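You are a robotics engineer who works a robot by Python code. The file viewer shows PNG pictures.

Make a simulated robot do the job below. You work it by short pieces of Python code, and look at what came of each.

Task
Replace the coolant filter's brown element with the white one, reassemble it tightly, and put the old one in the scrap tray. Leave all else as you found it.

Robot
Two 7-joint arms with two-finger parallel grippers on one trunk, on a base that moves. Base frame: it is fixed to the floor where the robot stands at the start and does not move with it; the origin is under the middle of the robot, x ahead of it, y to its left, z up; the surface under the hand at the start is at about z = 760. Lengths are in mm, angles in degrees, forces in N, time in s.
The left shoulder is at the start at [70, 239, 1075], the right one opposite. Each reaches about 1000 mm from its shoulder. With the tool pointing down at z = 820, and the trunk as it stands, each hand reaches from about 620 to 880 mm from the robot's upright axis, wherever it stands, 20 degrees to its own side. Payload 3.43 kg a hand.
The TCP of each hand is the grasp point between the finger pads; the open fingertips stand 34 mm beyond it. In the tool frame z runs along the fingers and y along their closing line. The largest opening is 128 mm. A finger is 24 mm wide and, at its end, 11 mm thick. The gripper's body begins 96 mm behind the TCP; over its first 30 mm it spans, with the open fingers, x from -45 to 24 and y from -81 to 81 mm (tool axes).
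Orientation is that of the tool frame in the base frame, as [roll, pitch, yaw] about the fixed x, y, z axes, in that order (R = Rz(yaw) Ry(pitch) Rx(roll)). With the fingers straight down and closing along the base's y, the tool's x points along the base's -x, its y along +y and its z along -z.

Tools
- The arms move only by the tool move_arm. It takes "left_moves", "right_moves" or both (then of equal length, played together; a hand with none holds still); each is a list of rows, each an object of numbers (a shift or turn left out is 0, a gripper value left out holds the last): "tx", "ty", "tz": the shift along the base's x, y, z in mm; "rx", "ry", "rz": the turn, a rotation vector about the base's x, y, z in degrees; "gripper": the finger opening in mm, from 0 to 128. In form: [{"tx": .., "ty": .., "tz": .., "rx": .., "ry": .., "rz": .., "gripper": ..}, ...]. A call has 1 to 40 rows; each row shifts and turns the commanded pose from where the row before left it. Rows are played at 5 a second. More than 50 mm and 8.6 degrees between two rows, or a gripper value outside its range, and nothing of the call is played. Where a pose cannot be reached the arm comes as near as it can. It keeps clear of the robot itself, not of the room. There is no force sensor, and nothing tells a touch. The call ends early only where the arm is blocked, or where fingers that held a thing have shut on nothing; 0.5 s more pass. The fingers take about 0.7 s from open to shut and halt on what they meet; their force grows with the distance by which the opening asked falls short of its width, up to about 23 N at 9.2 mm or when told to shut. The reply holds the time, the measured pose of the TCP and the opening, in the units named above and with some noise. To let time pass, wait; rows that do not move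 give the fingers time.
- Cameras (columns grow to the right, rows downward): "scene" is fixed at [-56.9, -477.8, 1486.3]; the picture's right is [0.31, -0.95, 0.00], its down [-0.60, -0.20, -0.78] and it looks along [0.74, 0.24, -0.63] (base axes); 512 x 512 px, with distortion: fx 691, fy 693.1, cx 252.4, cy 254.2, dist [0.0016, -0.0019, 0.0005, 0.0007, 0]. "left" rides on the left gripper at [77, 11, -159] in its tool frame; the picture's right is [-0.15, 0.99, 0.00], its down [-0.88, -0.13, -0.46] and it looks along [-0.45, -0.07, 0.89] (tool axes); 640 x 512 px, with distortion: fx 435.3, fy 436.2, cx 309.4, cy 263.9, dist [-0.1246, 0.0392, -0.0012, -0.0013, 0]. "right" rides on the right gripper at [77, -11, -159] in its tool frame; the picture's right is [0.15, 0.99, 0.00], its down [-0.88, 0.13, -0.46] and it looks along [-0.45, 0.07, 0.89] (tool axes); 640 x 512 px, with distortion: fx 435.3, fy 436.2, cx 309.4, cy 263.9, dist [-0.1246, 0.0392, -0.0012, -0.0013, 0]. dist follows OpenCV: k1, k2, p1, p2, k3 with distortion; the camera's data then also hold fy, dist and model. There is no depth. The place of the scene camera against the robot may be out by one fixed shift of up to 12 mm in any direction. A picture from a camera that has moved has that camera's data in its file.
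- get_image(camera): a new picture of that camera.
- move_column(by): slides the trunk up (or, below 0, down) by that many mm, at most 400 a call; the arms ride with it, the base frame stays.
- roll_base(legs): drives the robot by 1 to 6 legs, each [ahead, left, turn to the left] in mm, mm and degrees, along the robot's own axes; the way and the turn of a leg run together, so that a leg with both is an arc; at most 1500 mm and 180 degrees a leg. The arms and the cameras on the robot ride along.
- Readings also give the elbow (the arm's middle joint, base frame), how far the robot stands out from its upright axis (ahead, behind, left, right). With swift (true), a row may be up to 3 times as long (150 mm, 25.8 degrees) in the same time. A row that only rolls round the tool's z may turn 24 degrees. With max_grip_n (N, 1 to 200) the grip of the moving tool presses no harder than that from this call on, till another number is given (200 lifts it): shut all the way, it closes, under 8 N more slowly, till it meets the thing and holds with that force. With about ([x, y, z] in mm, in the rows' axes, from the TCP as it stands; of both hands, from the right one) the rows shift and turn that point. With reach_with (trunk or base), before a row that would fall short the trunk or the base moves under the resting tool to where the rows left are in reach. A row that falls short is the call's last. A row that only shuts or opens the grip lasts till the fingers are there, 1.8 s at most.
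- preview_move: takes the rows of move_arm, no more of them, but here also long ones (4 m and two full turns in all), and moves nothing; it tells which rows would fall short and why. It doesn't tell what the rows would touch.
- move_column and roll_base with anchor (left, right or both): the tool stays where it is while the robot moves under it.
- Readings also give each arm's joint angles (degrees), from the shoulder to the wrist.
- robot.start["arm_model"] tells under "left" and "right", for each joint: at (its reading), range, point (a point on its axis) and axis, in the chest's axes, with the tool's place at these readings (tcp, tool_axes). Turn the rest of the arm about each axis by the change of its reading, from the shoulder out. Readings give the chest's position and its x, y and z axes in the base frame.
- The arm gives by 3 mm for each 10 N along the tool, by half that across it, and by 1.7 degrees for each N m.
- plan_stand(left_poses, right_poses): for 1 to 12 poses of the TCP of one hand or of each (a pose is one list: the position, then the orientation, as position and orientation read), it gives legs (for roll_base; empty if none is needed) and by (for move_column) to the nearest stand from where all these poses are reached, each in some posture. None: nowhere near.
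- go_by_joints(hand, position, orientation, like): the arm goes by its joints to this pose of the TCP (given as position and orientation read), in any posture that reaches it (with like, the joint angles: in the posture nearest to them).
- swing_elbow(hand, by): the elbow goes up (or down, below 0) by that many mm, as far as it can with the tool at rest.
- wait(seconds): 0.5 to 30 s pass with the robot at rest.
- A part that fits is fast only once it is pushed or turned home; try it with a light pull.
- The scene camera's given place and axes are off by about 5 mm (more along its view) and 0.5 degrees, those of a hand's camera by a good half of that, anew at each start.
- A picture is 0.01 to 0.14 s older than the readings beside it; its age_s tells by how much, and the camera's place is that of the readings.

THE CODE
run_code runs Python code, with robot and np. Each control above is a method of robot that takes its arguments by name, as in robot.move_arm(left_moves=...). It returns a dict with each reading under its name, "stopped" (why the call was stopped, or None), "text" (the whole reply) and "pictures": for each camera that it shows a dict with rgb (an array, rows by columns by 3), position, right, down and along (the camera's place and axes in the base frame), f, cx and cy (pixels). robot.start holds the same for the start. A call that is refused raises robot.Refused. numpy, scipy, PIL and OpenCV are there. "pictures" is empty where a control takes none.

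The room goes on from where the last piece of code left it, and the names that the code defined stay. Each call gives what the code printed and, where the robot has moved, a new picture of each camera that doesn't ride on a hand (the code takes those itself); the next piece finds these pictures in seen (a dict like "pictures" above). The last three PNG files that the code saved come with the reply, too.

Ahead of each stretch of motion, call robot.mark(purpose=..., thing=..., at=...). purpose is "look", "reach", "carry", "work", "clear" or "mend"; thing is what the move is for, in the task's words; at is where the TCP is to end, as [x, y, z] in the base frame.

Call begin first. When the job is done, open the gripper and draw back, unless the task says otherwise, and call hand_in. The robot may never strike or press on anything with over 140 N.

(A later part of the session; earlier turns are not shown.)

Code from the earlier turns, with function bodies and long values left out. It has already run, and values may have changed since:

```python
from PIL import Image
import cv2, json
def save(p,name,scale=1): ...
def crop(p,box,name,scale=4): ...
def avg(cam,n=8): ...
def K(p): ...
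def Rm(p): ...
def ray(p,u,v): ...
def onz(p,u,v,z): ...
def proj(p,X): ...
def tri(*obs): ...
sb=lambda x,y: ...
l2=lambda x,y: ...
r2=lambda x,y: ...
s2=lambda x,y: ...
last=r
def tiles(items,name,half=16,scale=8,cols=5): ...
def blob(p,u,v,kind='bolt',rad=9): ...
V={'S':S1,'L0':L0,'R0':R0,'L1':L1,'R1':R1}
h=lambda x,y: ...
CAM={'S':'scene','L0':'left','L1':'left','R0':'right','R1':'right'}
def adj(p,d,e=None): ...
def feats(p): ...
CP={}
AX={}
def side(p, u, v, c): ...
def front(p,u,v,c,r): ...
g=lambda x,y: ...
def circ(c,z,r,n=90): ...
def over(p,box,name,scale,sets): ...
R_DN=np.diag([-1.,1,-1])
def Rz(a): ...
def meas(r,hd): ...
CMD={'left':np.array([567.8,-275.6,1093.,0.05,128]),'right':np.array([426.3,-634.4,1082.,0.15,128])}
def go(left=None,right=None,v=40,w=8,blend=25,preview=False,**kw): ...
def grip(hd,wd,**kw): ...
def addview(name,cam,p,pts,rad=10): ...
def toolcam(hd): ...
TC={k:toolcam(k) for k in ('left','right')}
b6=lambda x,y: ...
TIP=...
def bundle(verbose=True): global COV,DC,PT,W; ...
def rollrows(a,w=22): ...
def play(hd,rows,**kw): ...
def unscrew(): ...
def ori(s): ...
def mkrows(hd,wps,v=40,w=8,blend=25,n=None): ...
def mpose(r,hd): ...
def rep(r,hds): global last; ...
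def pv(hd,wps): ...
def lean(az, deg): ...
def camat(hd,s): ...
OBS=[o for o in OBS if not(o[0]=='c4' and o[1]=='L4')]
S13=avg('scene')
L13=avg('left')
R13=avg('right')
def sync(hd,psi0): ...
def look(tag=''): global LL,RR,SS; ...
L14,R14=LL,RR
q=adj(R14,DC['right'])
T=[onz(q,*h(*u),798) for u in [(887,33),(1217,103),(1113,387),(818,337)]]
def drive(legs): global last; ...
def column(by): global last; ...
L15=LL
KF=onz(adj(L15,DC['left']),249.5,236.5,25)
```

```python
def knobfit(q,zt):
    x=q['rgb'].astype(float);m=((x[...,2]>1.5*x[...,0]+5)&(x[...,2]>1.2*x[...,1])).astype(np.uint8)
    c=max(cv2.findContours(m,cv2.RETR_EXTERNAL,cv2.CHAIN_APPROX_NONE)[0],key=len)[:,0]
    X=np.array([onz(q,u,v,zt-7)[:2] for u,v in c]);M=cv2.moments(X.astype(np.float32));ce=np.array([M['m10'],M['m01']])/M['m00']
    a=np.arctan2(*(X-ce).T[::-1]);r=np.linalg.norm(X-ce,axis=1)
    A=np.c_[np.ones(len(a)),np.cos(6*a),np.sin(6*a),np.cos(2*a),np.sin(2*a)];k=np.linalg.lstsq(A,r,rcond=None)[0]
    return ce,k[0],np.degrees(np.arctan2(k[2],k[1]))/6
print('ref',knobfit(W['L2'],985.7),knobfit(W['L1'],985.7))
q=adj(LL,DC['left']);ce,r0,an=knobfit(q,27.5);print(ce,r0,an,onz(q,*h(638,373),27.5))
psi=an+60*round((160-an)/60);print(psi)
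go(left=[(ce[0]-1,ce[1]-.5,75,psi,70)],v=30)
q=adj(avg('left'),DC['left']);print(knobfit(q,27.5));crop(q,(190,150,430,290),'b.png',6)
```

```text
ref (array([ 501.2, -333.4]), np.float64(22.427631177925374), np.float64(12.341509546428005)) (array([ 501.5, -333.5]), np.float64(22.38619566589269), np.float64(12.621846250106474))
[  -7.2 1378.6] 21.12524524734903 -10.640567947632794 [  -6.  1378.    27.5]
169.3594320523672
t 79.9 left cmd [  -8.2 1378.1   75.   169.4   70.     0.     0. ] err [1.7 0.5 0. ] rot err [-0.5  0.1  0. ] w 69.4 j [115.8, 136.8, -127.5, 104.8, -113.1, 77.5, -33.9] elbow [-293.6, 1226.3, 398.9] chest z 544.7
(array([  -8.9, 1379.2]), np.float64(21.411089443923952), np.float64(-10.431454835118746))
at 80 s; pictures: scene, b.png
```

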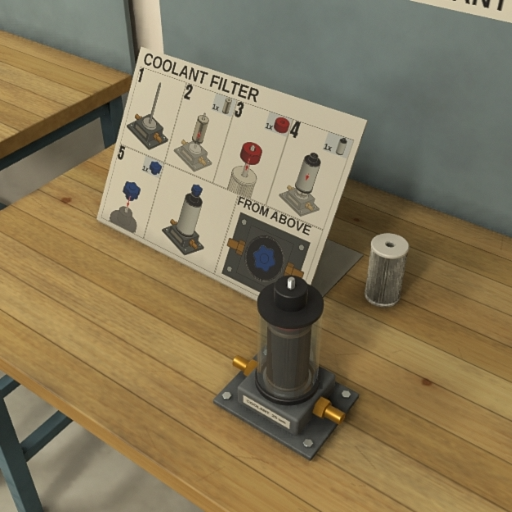

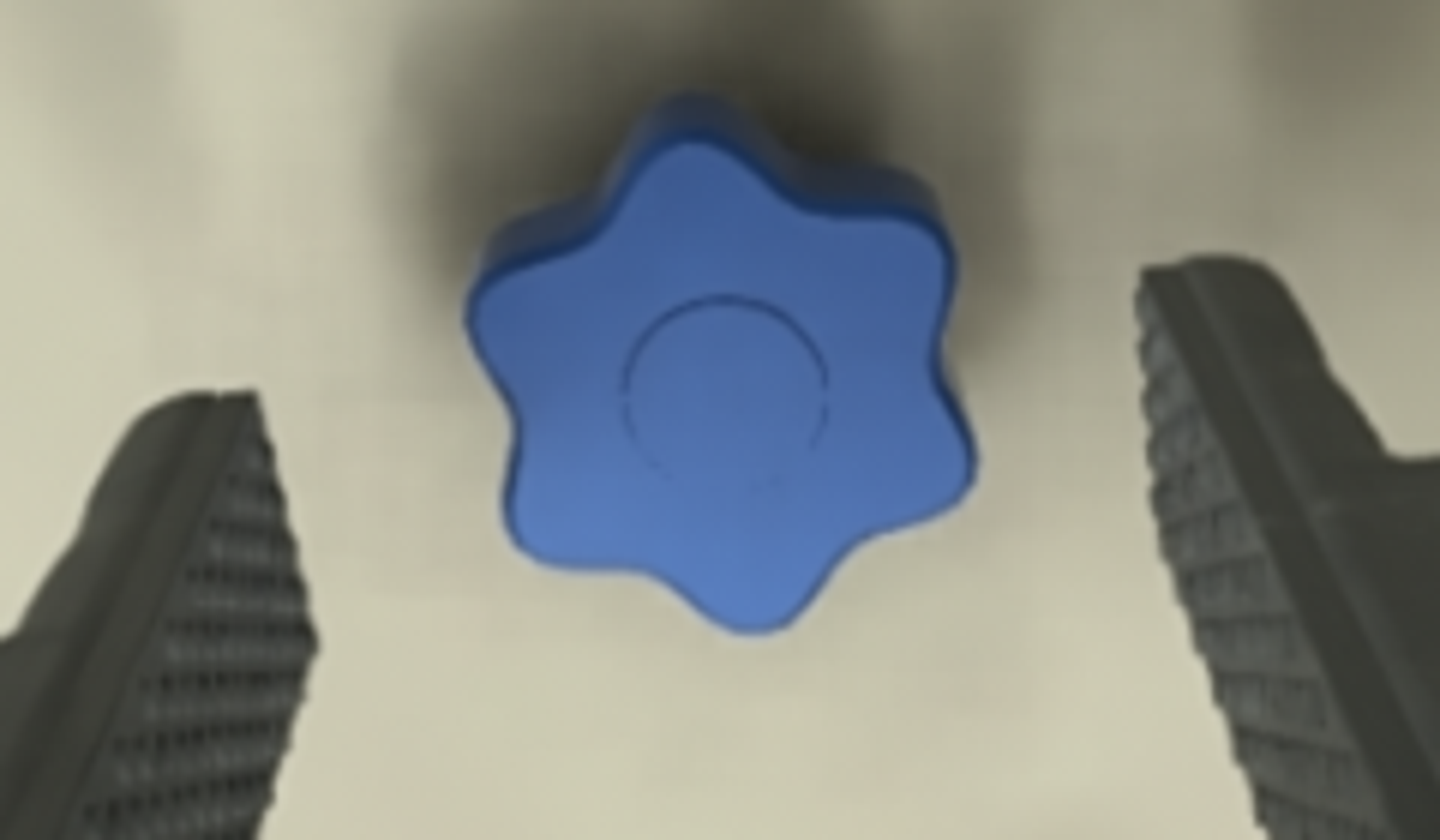

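```python
TL=adj(TC['left'],DC['left']);TR=adj(TC['right'],DC['right'])
e=onz(TL,*b6(726,398),47.5);d=ori(CMD['left']).apply(R_DN@e);print(e,d)
x,y=CMD['left'][:2]+d[:2]
go(left=[(x,y,62,169.4,66),(x,y,40,169.4,56)],v=18)
grip('left',0,max_grip_n=10)
q=avg('left');crop(q,(170,130,450,400),'a.png',4)
go(left=[(x,y,55)],v=8)
q=avg('left');crop(q,(170,130,450,400),'b.png',4)
```

```text
[ 0.6  1.1 47.5] [  0.4  -1.2 -47.5]
t 81.4 left cmd [  -7.8 1377.    40.   169.4   56.     0.     0. ] err [0.6 1.7 1. ] rot err [-0.4 -0.2 -0. ] w 55.1 j [119.0, 137.3, -132.4, 101.5, -115.4, 74.2, -35.0] elbow [-287.9, 1220.9, 380.2] chest z 544.9
t 82.7 left cmd [  -7.8 1377.    40.   169.4    0.     0.     0. ] err [0.5 1.2 0.8] rot err [ 0.1 -0.  -0.1] w 41.2 j [118.8, 137.2, -132.6, 101.9, -115.8, 74.2, -34.4] elbow [-287.4, 1222.1, 382.3] chest z 544.9
t 83.8 left cmd [  -7.8 1377.    55.   169.4    0.     0.     0. ] err [ 0.1  1.5 -0.6] rot err [ 0.1  0.1 -0.1] w 41.2 j [117.2, 137.0, -130.7, 103.3, -114.9, 75.1, -33.8] elbow [-292.0, 1225.4, 390.5] chest z 544.9
at 84 s; pictures: scene, a.png, b.png
```

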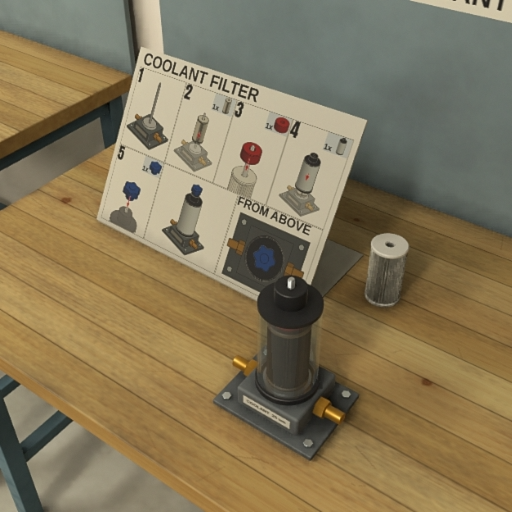

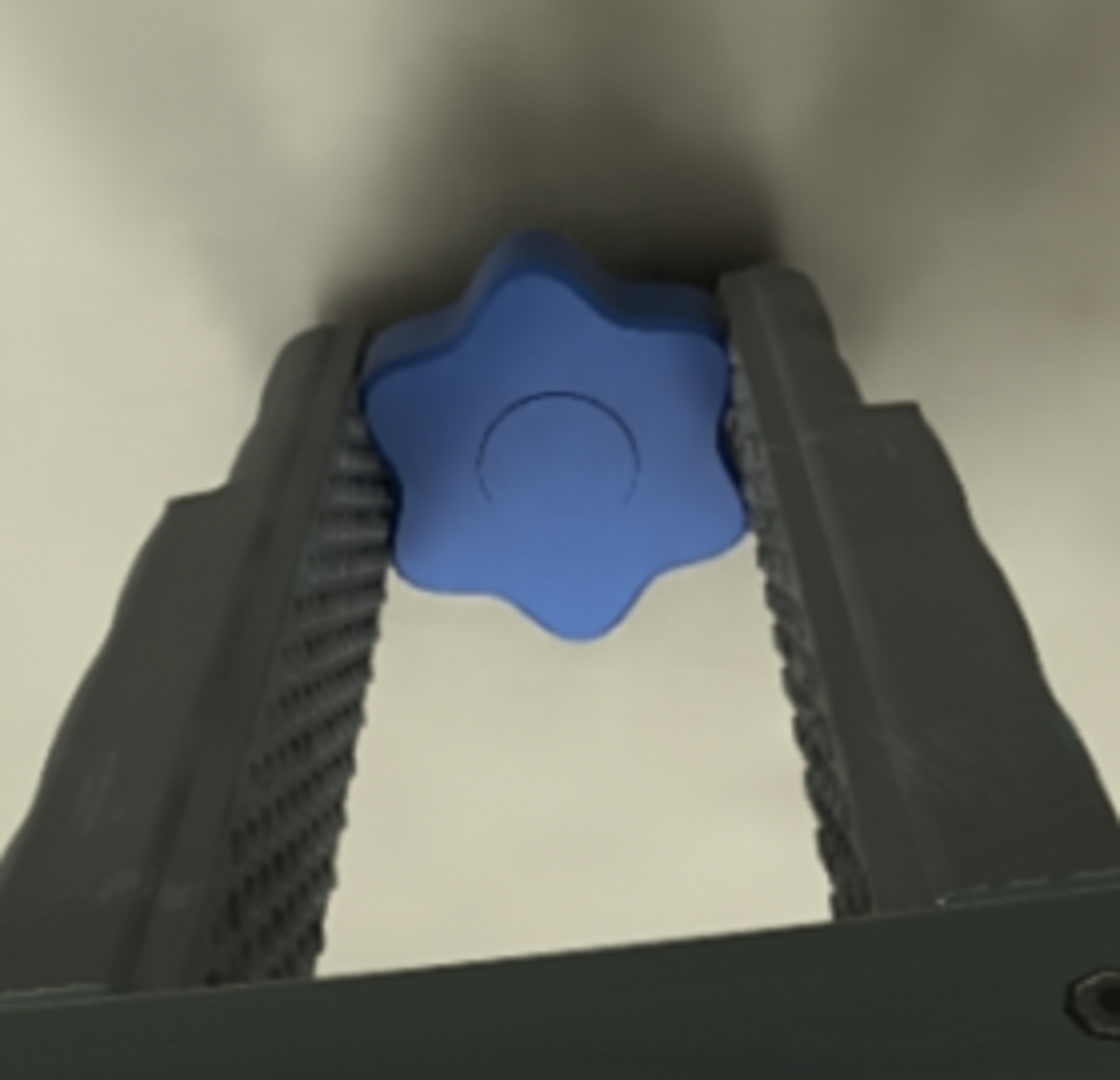

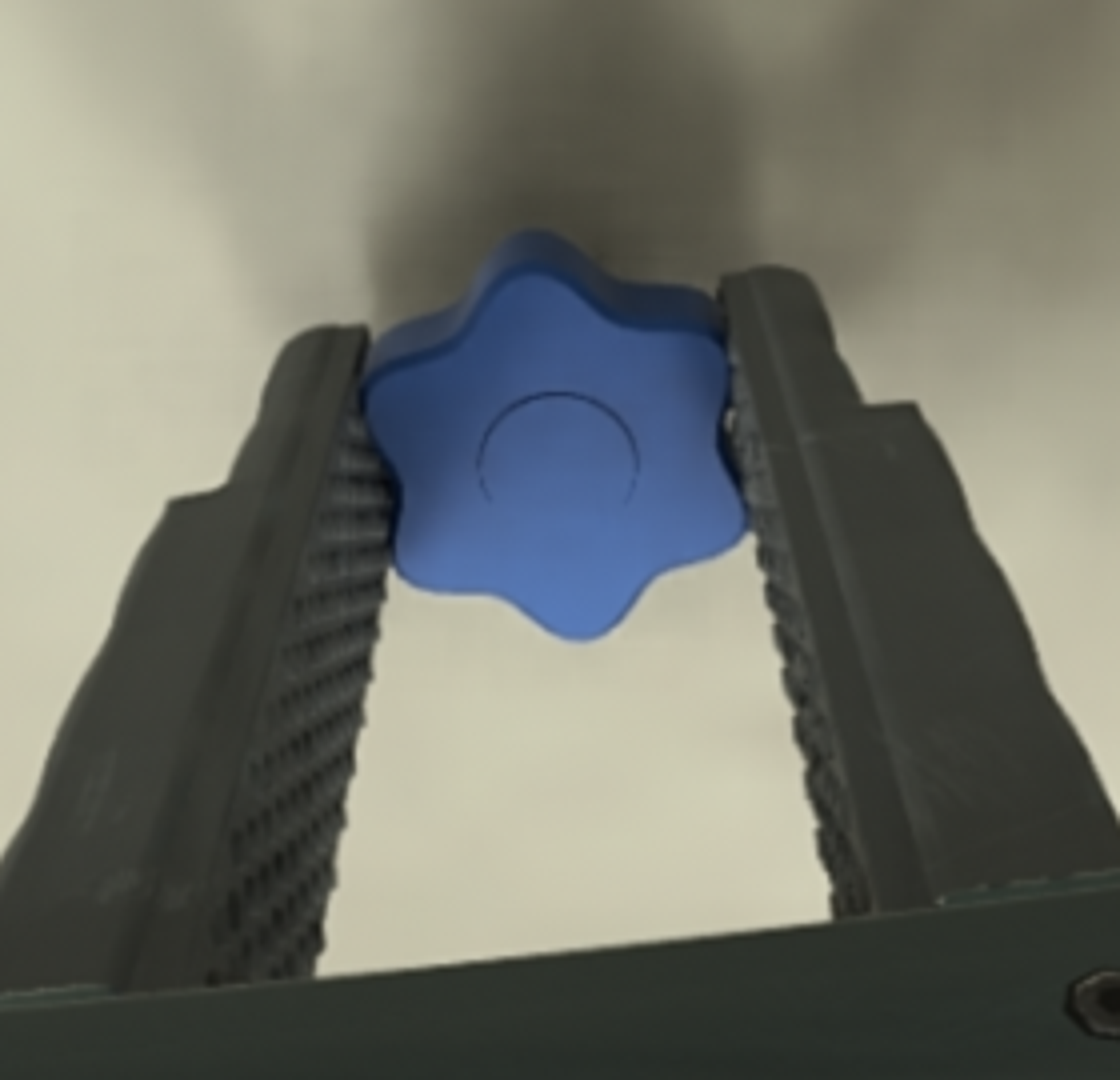

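```python
LK=q
robot.mark(purpose="mend",thing="blue knob of the coolant filter",at=[540,-105,1060])
column(400);column(130)
bx,by,_=last['robot x, y, heading']
go(left=[(330,1200,950,200),(bx+520.5,by+63.6,1060,232,None,*lean(52,38))],right=[(bx+430,by-400,1100,-107.4,128,0,0)],v=45,blend=200)
look()
```

```text
None [-425.0, 515.0] 89.2
t 89.2 left cmd [  -7.8 1377.   455.   169.4    0.     0.     0. ] err [0.6 1.3 0.6] rot err [ 0.1 -0.  -0.1] w 41.2 j [117.4, 137.2, -130.5, 103.4, -115.0, 75.5, -33.9] elbow [-293.9, 1222.6, 787.8] chest z 943.3
t 89.2 right cmd [ 170.    20.  1020.  -107.4  128.     0.     0. ] err [-2.1  1.2  0.8] rot err [-0.2 -0.2  0. ] w 127.5 j [32.0, 129.6, -22.7, 97.6, -55.1, 99.3, -80.9] elbow [-153.1, 96.9, 1182.9] chest z 943.3
None [-555.0, 385.0] 91.2
t 91.2 left cmd [  -7.8 1377.   585.   169.4    0.     0.     0. ] err [ 0.8  1.6 -2. ] rot err [ 0.1  0.1 -0.1] w 41.2 j [117.5, 137.2, -130.5, 103.4, -115.0, 75.5, -34.0] elbow [-291.0, 1222.5, 917.3] chest z 1074.0
t 91.2 right cmd [ 170.    20.  1150.  -107.4  128.     0.     0. ] err [-1.5  0.2  0.6] rot err [-0.2 -0.2  0. ] w 127.5 j [31.8, 129.6, -22.5, 97.5, -55.1, 99.3, -80.9] elbow [-156.1, 94.6, 1314.5] chest z 1074.0
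t 97.4 left cmd [ 415.2  735.2 1060.   232.     0.   -29.9   23.4] err [0.2 1.8 0.9] rot err [-0.  -0.1 -0. ] w 41.2 j [116.4, 33.8, -103.1, 94.8, -32.1, 77.6, 106.7] elbow [297.9, 1124.5, 1235.0] chest z 1074.1
t 97.4 right cmd [ 324.7  271.6 1100.  -107.4  128.     0.     0. ] err [-1.9 -1.   1.6] rot err [-0.2 -0.2  0. ] w 127.5 j [-4.4, 133.4, 16.9, 114.7, -46.8, 80.6, -43.1] elbow [13.6, 129.8, 1372.0] chest z 1074.1
left [[260, 190, 97, 99, 6473], [338, 204, 1, 1, 1], [579, 301, 52, 31, 1098]]
right []
at 97 s; pictures: scene, left.png, right.png
```

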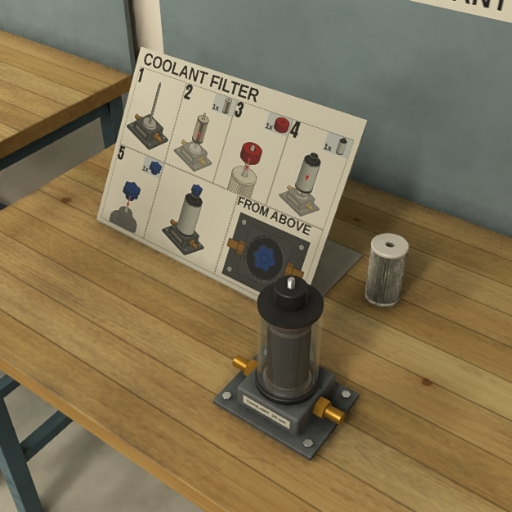

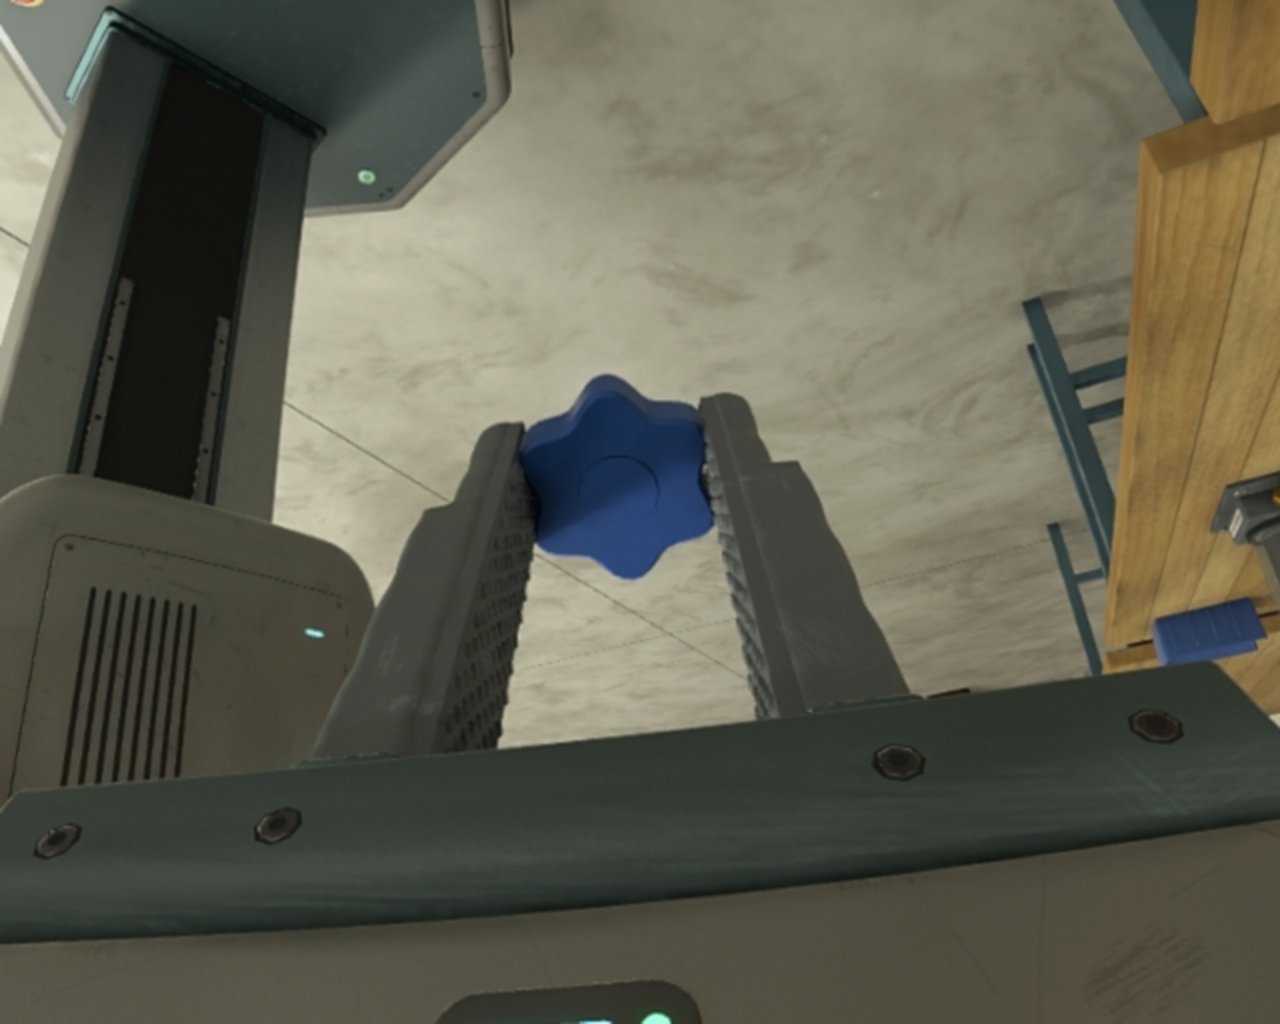

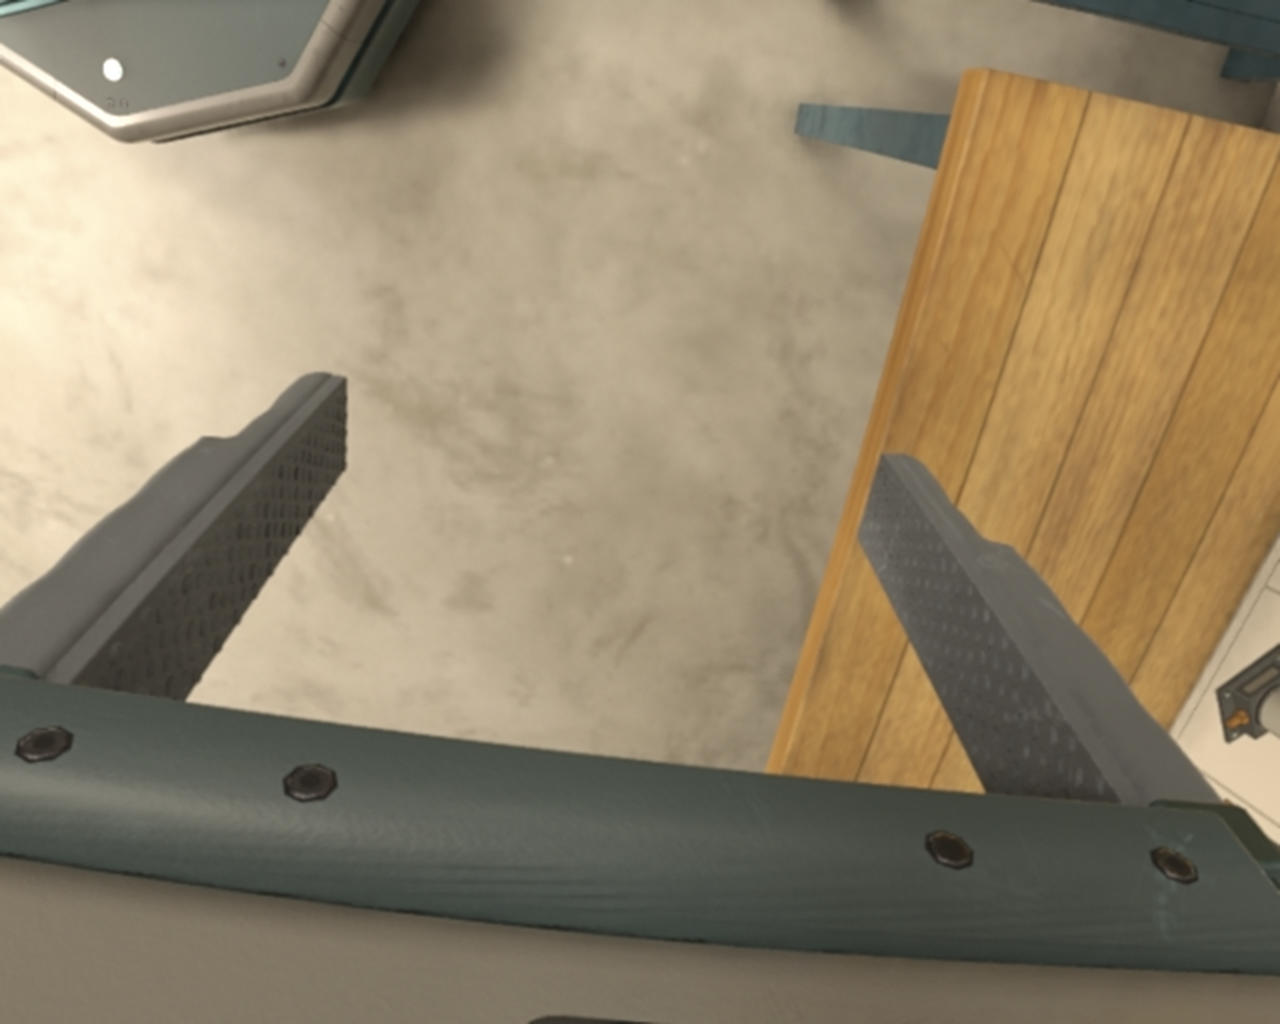

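```python
drive([[125,-845,0]])
CMD['right'][5:]=0
robot.mark(purpose="reach",thing="bowl of the coolant filter",at=[501.1,-333,972])
go(right=[(490,-380,1075,-107.4,90),(501.1,-333.0,1025,-107.4,70)],blend=40)
L16=avg('left');R16=avg('right');S16=avg('scene');save(L16,'left.png',2);save(R16,'right.png',2)
```

```text
None [13.7, -168.5, -0.0] 102.0
left [ 538.4 -105.3 1060.6  231.8    0.   -30.1   23.4]
right [ 442.  -571.2 1102.1 -107.7  128.    -0.2    0.1]
t 104.5 right cmd [ 501.1 -333.  1025.  -107.4   70.     0.     0. ] err [ 0.9 -0.2  0.5] rot err [-0.2  0.1 -0.2] w 70.2 j [-43.4, 145.9, 60.4, 116.9, -56.1, 75.0, -4.7] elbow [346.1, -629.0, 1332.1] chest z 1074.5
at 104 s; pictures: scene, left.png, right.png
```

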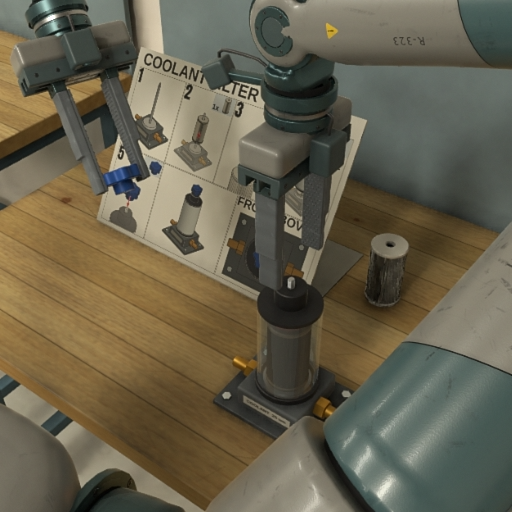

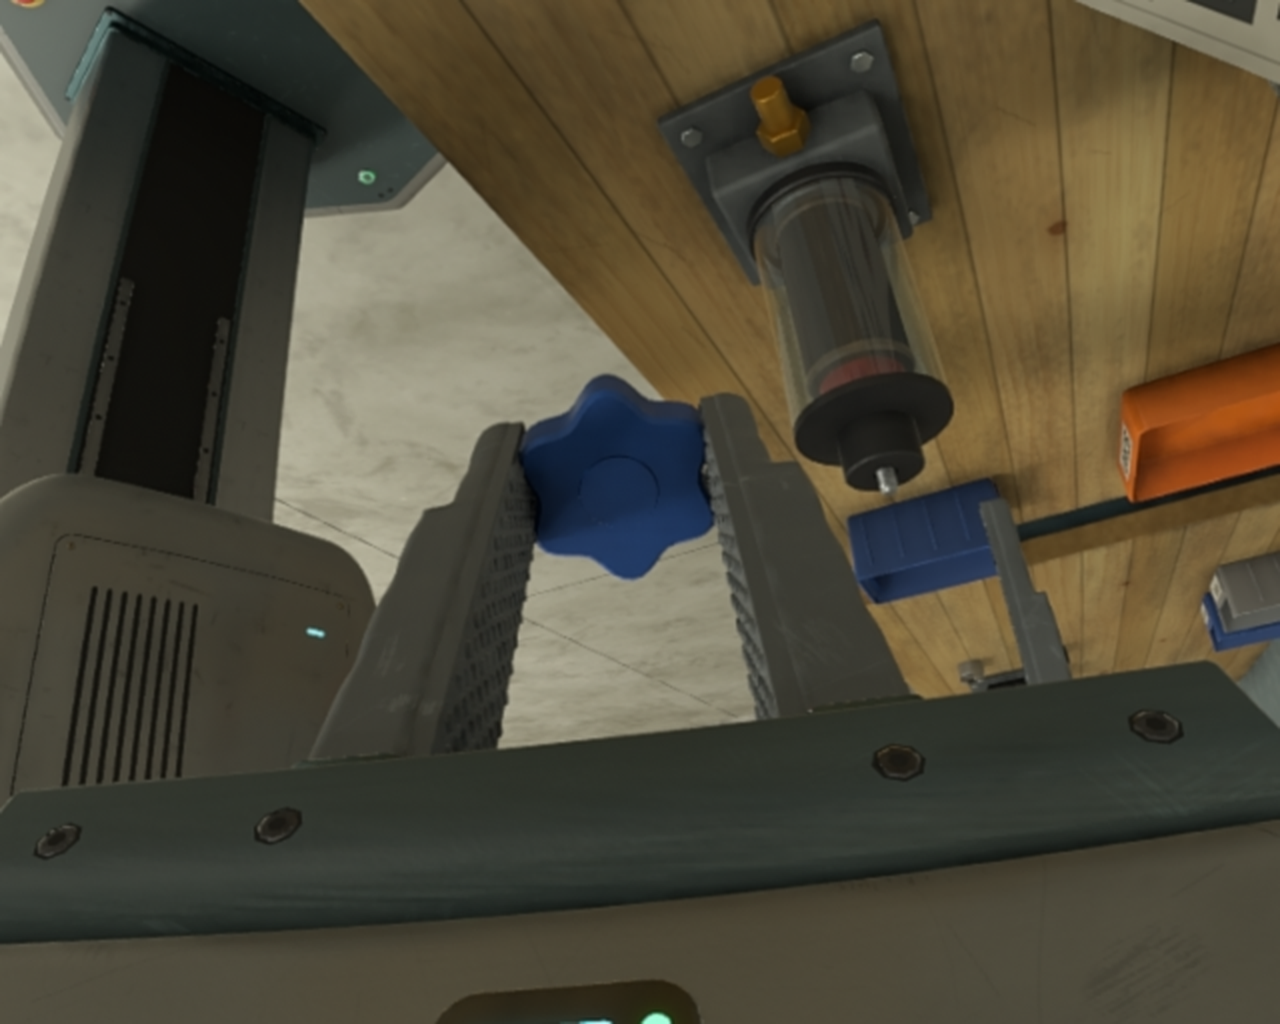

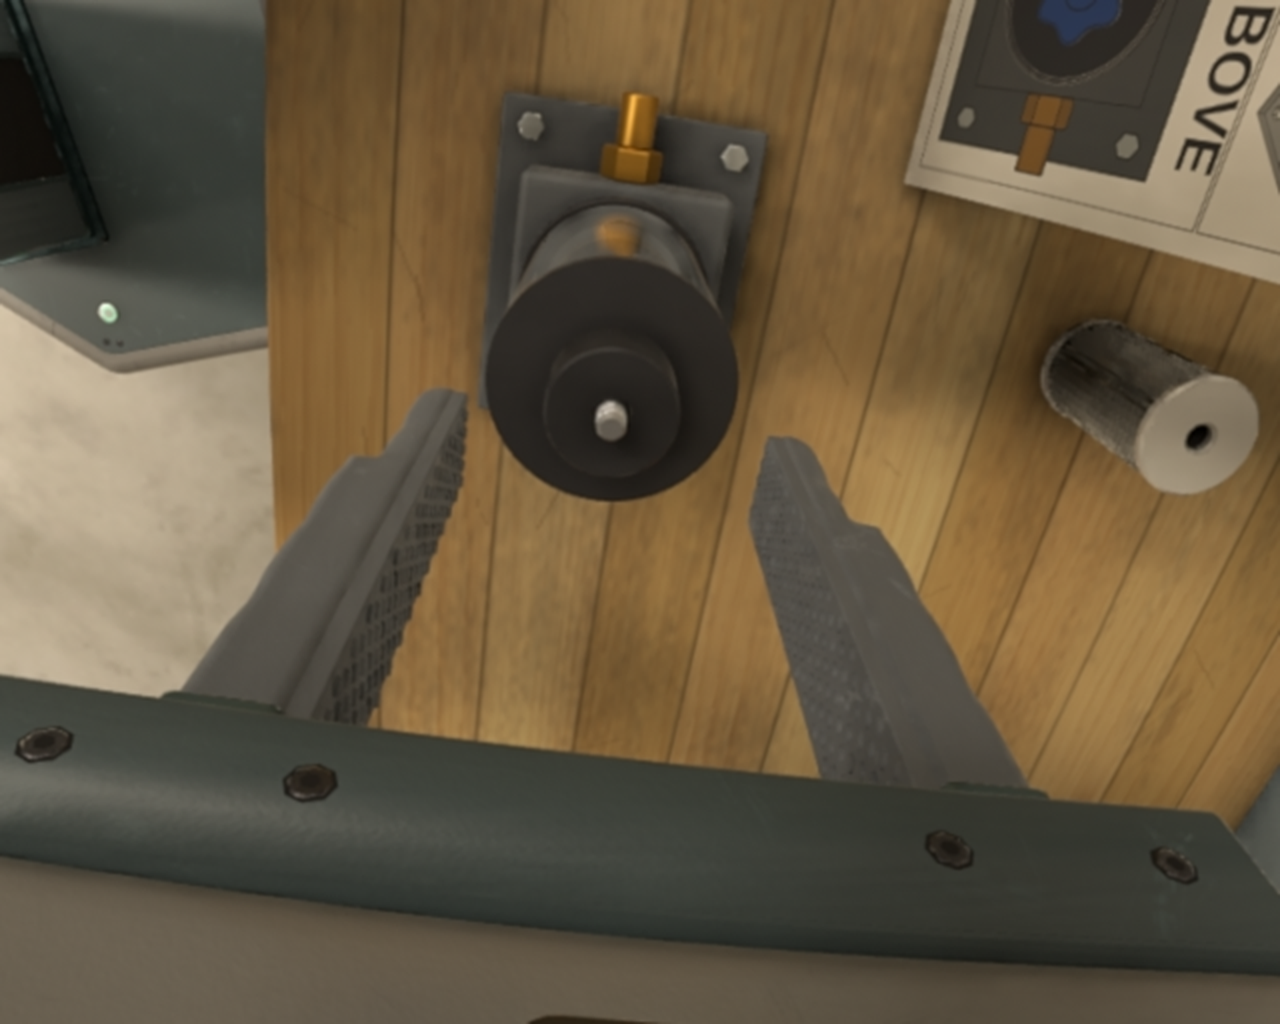

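```python
it=addview('R16','right',R16,['A','D','c1','c4'],10)+addview('L16','left',L16,['A','D','k1'],9)+addview('R13','right',R13,['A','B','C','k1'],9)+addview('L13','left',L13,['A','D','k1','k2'],9)
tiles(it,'a.png',half=12,cols=6)
crop(R16,(190,115,430,290),'b.png',6)
tiles([(L16,443,240),(S13,291,283),(R16,599,218),(L13,627,127)],'c.png',half=16,scale=12,cols=4)
```

```text
A [ 1.  -0.8]
D [ 0.5 -0.7]
c1 [ 0.7 -0.7]
c4 [-0.3 -0.3]
A [ 0.2 -0.2]
D [ 0.9 -0.3]
k1 [ 0.6 -0.1]
A [1.5 0.4]
B [1.  0.7]
C [0.6 1.2]
k1 [0.8 0.7]
A [1.3 0.8]
D [1.7 0.8]
k1 [1.3 1. ]
k2 [1.2 0.9]
at 104 s; pictures: a.png, b.png, c.png
```

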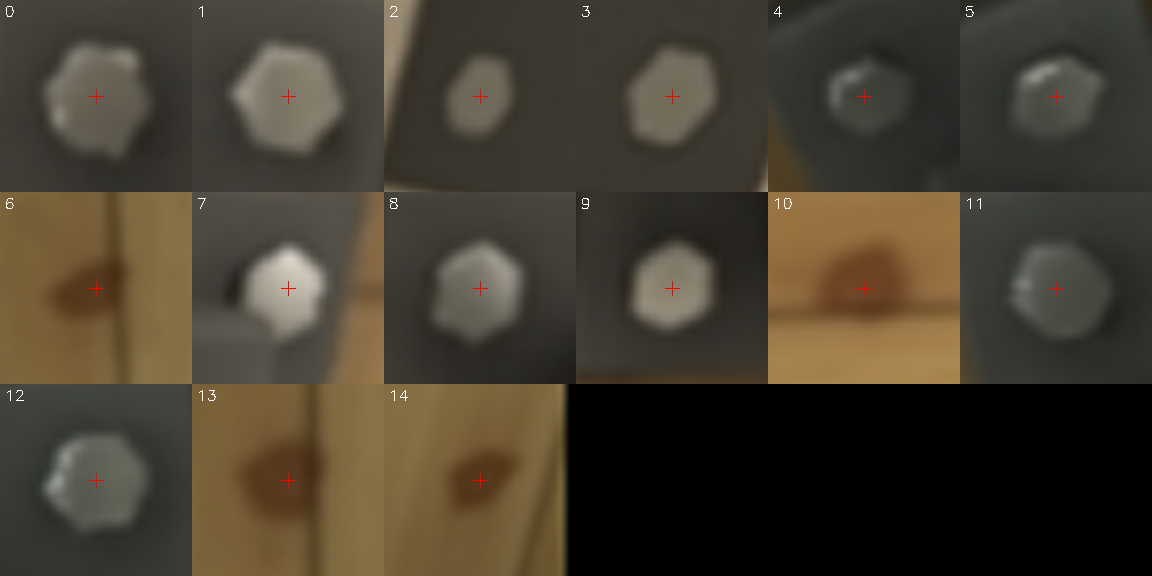

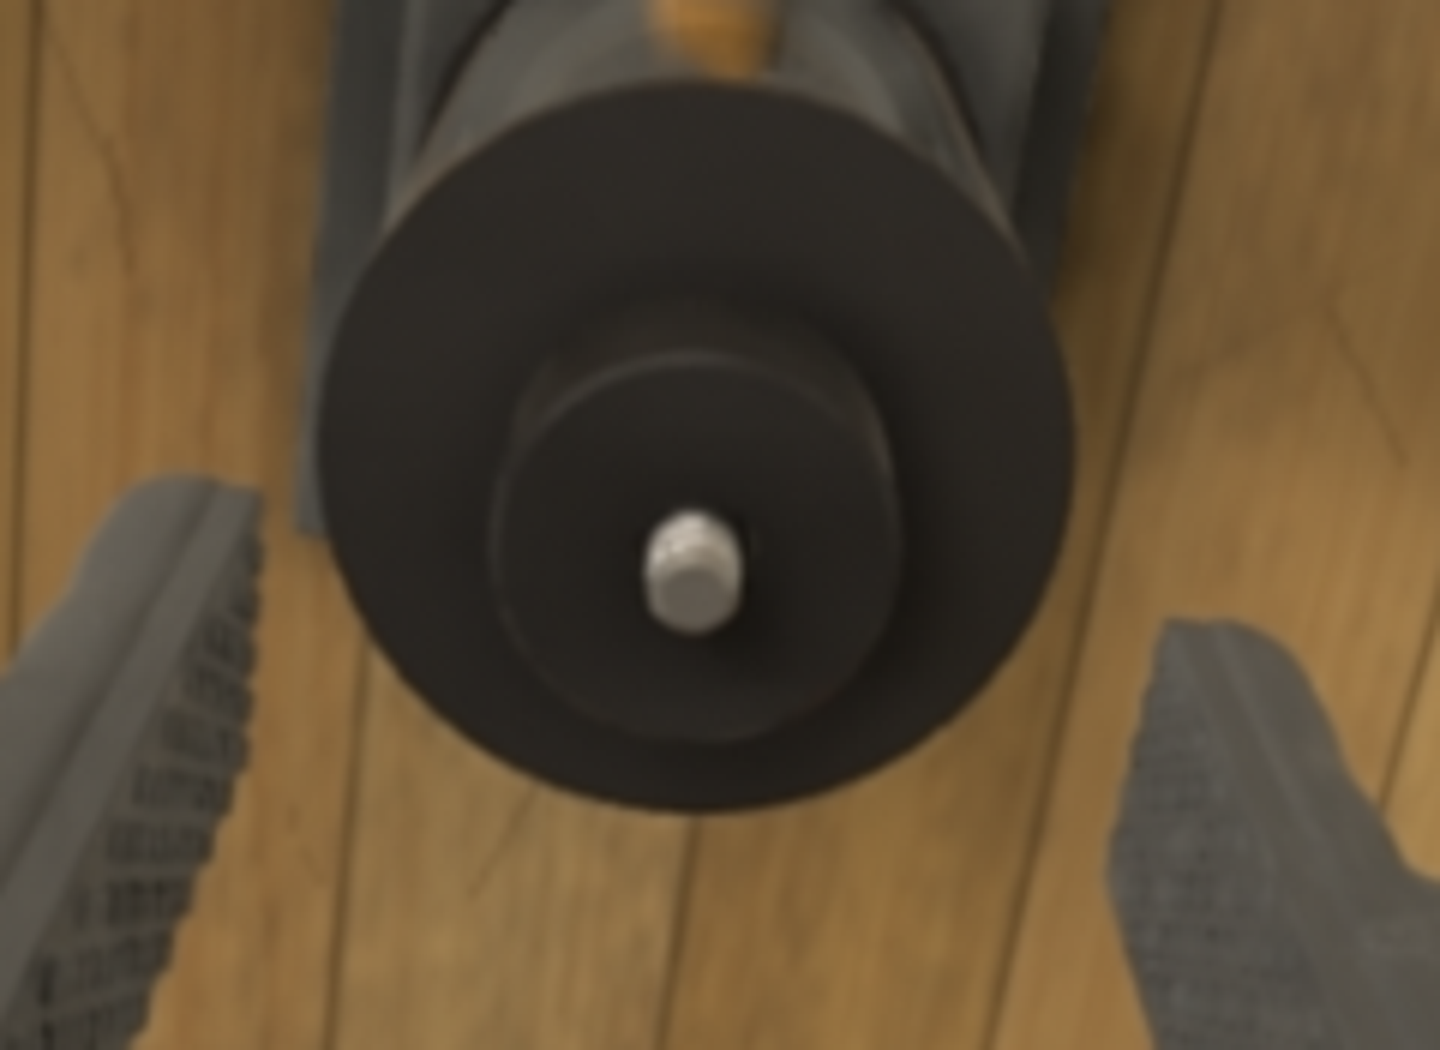

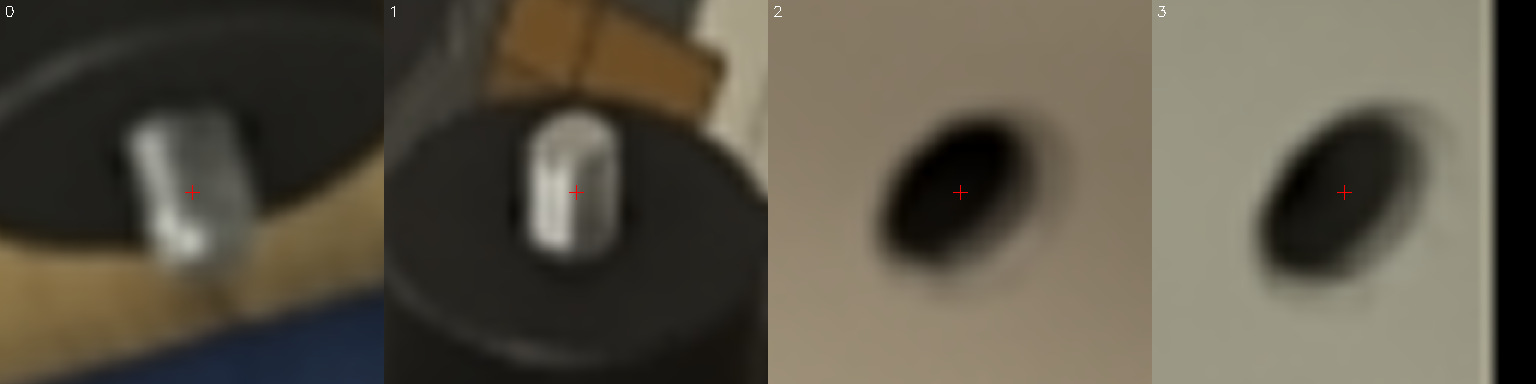

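```python
from scipy.ndimage import map_coordinates,gaussian_filter
def edges(p,X,cen,rng=5,keep=None,minmag=2):
    U=proj(p,X);T=np.roll(U,-1,0)-np.roll(U,1,0);N=np.c_[T[:,1],-T[:,0]];N/=np.linalg.norm(N,axis=1)[:,None]
    im=p['rgb'].astype(float);s=np.arange(-rng,rng+.01,.25);out=[]
    for i,(u,n) in enumerate(zip(U,N)):
        if keep is not None and not keep[i]: continue
        Q=u+s[:,None]*n
        if Q.min()<1 or Q[:,0].max()>im.shape[1]-2 or Q[:,1].max()>im.shape[0]-2: continue
        pr=np.stack([map_coordinates(im[...,c],[Q[:,1],Q[:,0]],order=1) for c in range(3)],1)
        gm=np.linalg.norm(np.gradient(gaussian_filter(pr,(2.5,0),mode='nearest'),axis=0),axis=1)*4;k=gm.argmax()
        if gm[k]>minmag and 1<k<len(s)-2: out.append(Q[k])
    return np.array(out)
b6r=lambda x,y:(190+x/6-.5,115+y/6-.5)
for o in OBS:
    if o[0]=='A' and o[1] in('L16','L13'): o[2]+=.6
OBS+=[['rod','R16',*b6r(692,596),.3],['rod','L16',443+16/12,240+72/12,.5],['rod','S',291+1/12,283-58/12,.4]]
OBS+=[['wh','R16',599+15/12,218+4/12,.6],['wh','L13',627+13/12,127+14/12,.6]]
TIP.append(('right',70.2,[b6r(262,491),b6r(249,765),b6r(1166,619),b6r(1104,873)]))
AX['W']=PT['wh'][:2];CP['wtop']=('W',857,27);CIRC=[]
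for v in ('R16','L1','S','L13'):
    q=W[v] if v in W else adj(V[v],DC[CAM[v]])
    CIRC.append(('wtop',v,edges(q,circ(AX['W'],857,27,30),None,4)))
bundle()
TL=adj(TC['left'],DC['left']);TR=adj(TC['right'],DC['right'])
e=onz(TR,*b6r(692,596),1025.5-PT['rod'][2]);print('rod in tool',e,ori(CMD['right']).apply(R_DN@e))
e=onz(TR,*b6r(695,548),1025.5-958);print('neck in tool',e,ori(CMD['right']).apply(R_DN@e))
F=PT['rod'][:2]
sets=[circ(F,958,19),circ(F,934,19),circ(F,934,38.5),circ(F,907,27),circ(F,802,41)]
over(W['L16'],(350,50,500,270),'a.png',6,sets);over(dict(W['S'],rgb=S13['rgb']),(230,260,350,420),'b.png',7,sets)
```

```text
tip left [ 0.3  0.  -0.   0.9  0.   0.3 -0.2 -0.4]
tip left [ 0.  -0.3  0.3 -0.3 -0.3  0.8  0.2  0.1]
tip right [ 0.1  0.  -0.1 -0.   0.3 -0.1 -0.   0.4]
tip right [ 1.  -0.  -0.3 -0.7 -0.2 -0.1 -0.1  0.6]
L13 {'wh': (-0.9, -0.3)}
wtop R16 30 mean -0.08 sd 0.55
wtop L1 30 mean -0.15 sd 0.53
wtop S 30 mean 0.34 sd 1.00
wtop L13 19 mean -0.04 sd 0.63
scene [-4.0, 4.66, 5.04, -0.42, -0.08, 0.07] +- [1.81, 2.34, 1.91, 0.17, 0.14, 0.13]
left [0.56, -0.04, -5.17, 0.08, 0.02, -0.3] +- [0.3, 0.41, 0.86, 0.07, 0.07, 0.07]
right [1.23, -1.32, -2.26, 0.15, 0.05, -0.03] +- [0.38, 0.47, 0.91, 0.09, 0.09, 0.08]
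tip [11.61, 0.63, 34.35] +- [0.1, 0.19, 0.65]
pA [475.52, -260.0, 770.18] +- [0.29, 0.31, 0.92]
pk1 [589.89, -503.27, 758.19] +- [0.45, 0.47, 1.12]
pk2 [764.14, -740.66, 758.19] +- [1.02, 1.01, 1.12]
pkn [501.24, -333.06, 985.83] +- [0.3, 0.34, 1.04]
prod [501.09, -333.17, 969.55] +- [0.28, 0.31, 0.85]
pwh [739.63, -416.33, 857.89] +- [0.71, 0.54, 1.18]
aW [739.56, -416.36] +- [0.69, 0.52]
cwtop [855.79, 27.38] +- [1.12, 0.13]
cost 57.02966536423304
rod in tool [-0.1 -0.8 56. ] [ -0.8   0.1 -56. ]
neck in tool [ 0.3 -0.7 67.5] [ -0.6   0.5 -67.5]
at 104 s; pictures: a.png, b.png
```

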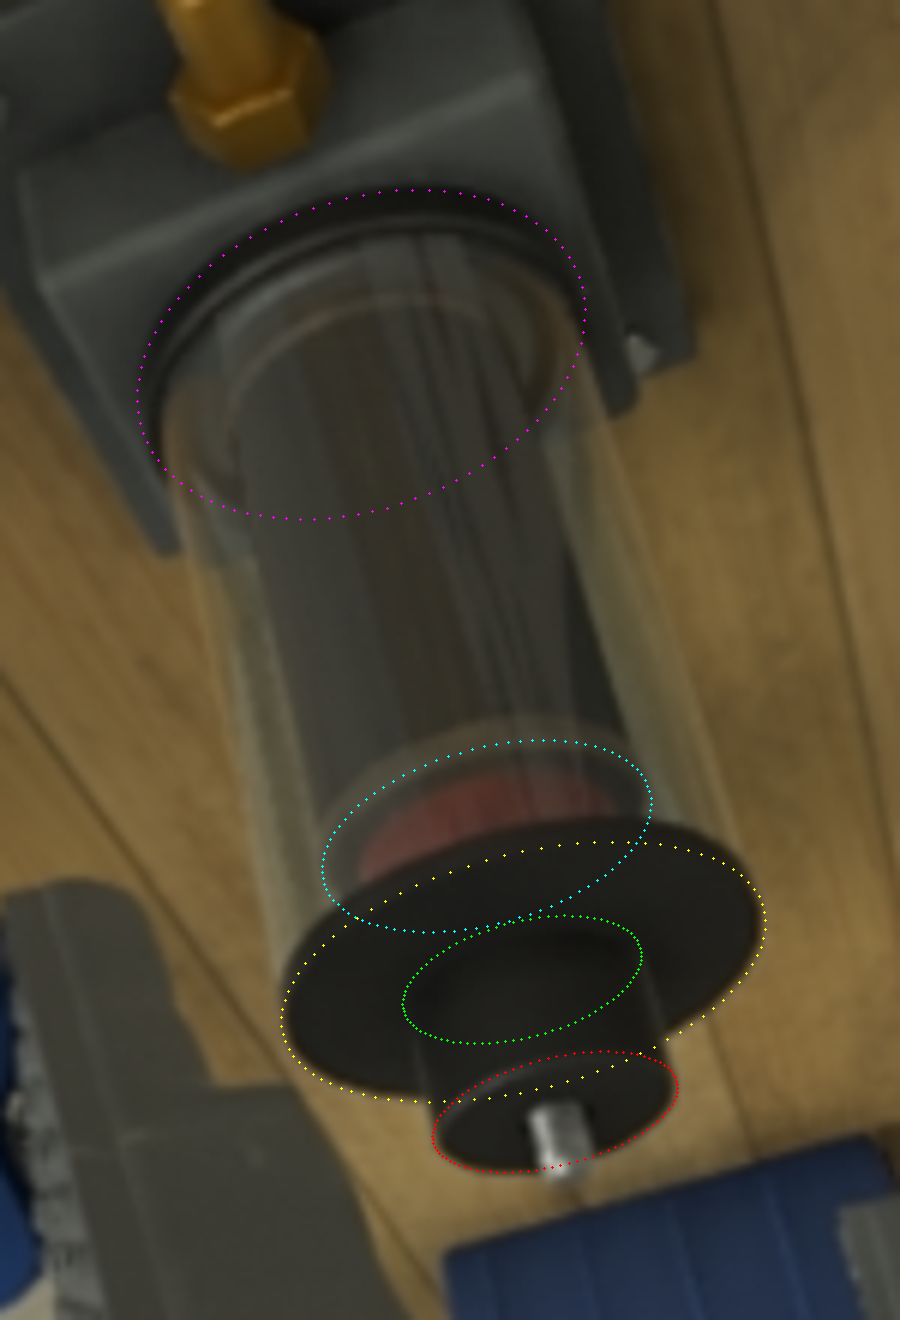

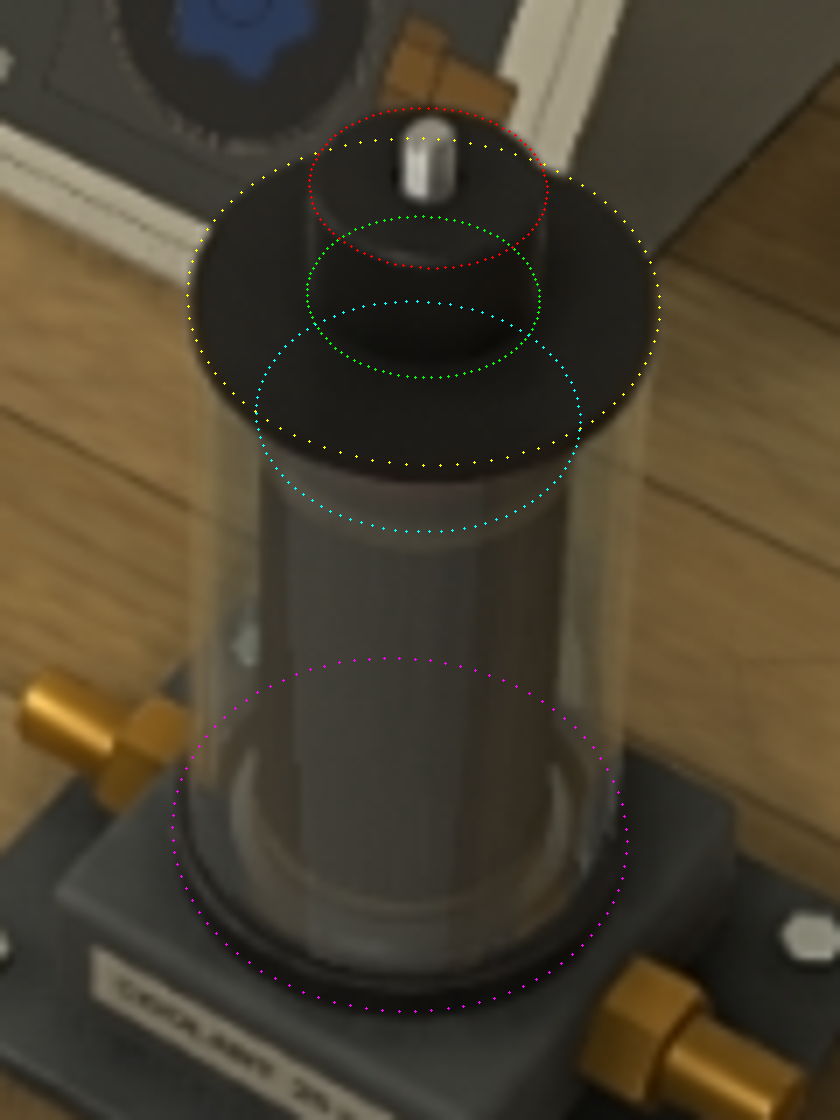

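```python
FX,FY=500.4,-332.8
robot.mark(purpose="reach",thing="bowl of the coolant filter",at=[FX,FY,915])
go(right=[(FX,FY,995,-107.4,102),(FX,FY,915,-107.4,102)],v=22,blend=10)
grip('right',0,max_grip_n=18)
RB0=avg('right');LB0=avg('left')
robot.mark(purpose="carry",thing="bowl of the coolant filter",at=[453,-622,871])
go(right=[(FX,FY,935)],v=6)
RB1=avg('right');LB1=avg('left')
def pair(items,name,scale=3):
    ims=[np.array(Image.fromarray(p['rgb']).crop(b).resize((int((b[2]-b[0])*s),int((b[3]-b[1])*s)),Image.BICUBIC)) for p,b,s in items]
    H=max(i.shape[0] for i in ims);Image.fromarray(np.hstack([np.pad(i,((0,H-i.shape[0]),(0,4),(0,0))) for i in ims])).save(name)
pair([(RB0,(160,60,460,400),2.5),(RB1,(160,60,460,400),2.5)],'a.png');pair([(LB0,(340,40,540,340),3.5),(LB1,(340,40,540,340),3.5)],'b.png')
```

```text
t 106.3 right cmd [ 500.4 -332.8  915.  -107.4  102.     0.     0. ] err [ 0.7 -1.4 -0.1] rot err [-0.2  0.2 -0.2] w 102.4 j [-52.6, 146.6, 55.4, 123.0, -68.9, 65.0, 2.6] elbow [386.7, -625.9, 1287.7] chest z 1074.8
t 107.5 right cmd [ 500.4 -332.8  915.  -107.4    0.     0.     0. ] err [ 0.8 -1.4 -0.1] rot err [-0.2  0.3 -0.2] w 76.3 j [-52.6, 146.6, 55.3, 122.9, -68.7, 65.0, 2.5] elbow [386.7, -625.9, 1287.7] chest z 1074.8
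t 108.9 right cmd [ 500.4 -332.8  935.  -107.4    0.     0.     0. ] err [ 1.  -1.6  0.6] rot err [-0.2  0.3 -0.2] w 76.3 j [-50.7, 146.4, 56.2, 122.1, -66.1, 66.7, 1.0] elbow [379.0, -627.0, 1295.1] chest z 1074.8
at 109 s; pictures: scene, a.png, b.png
```

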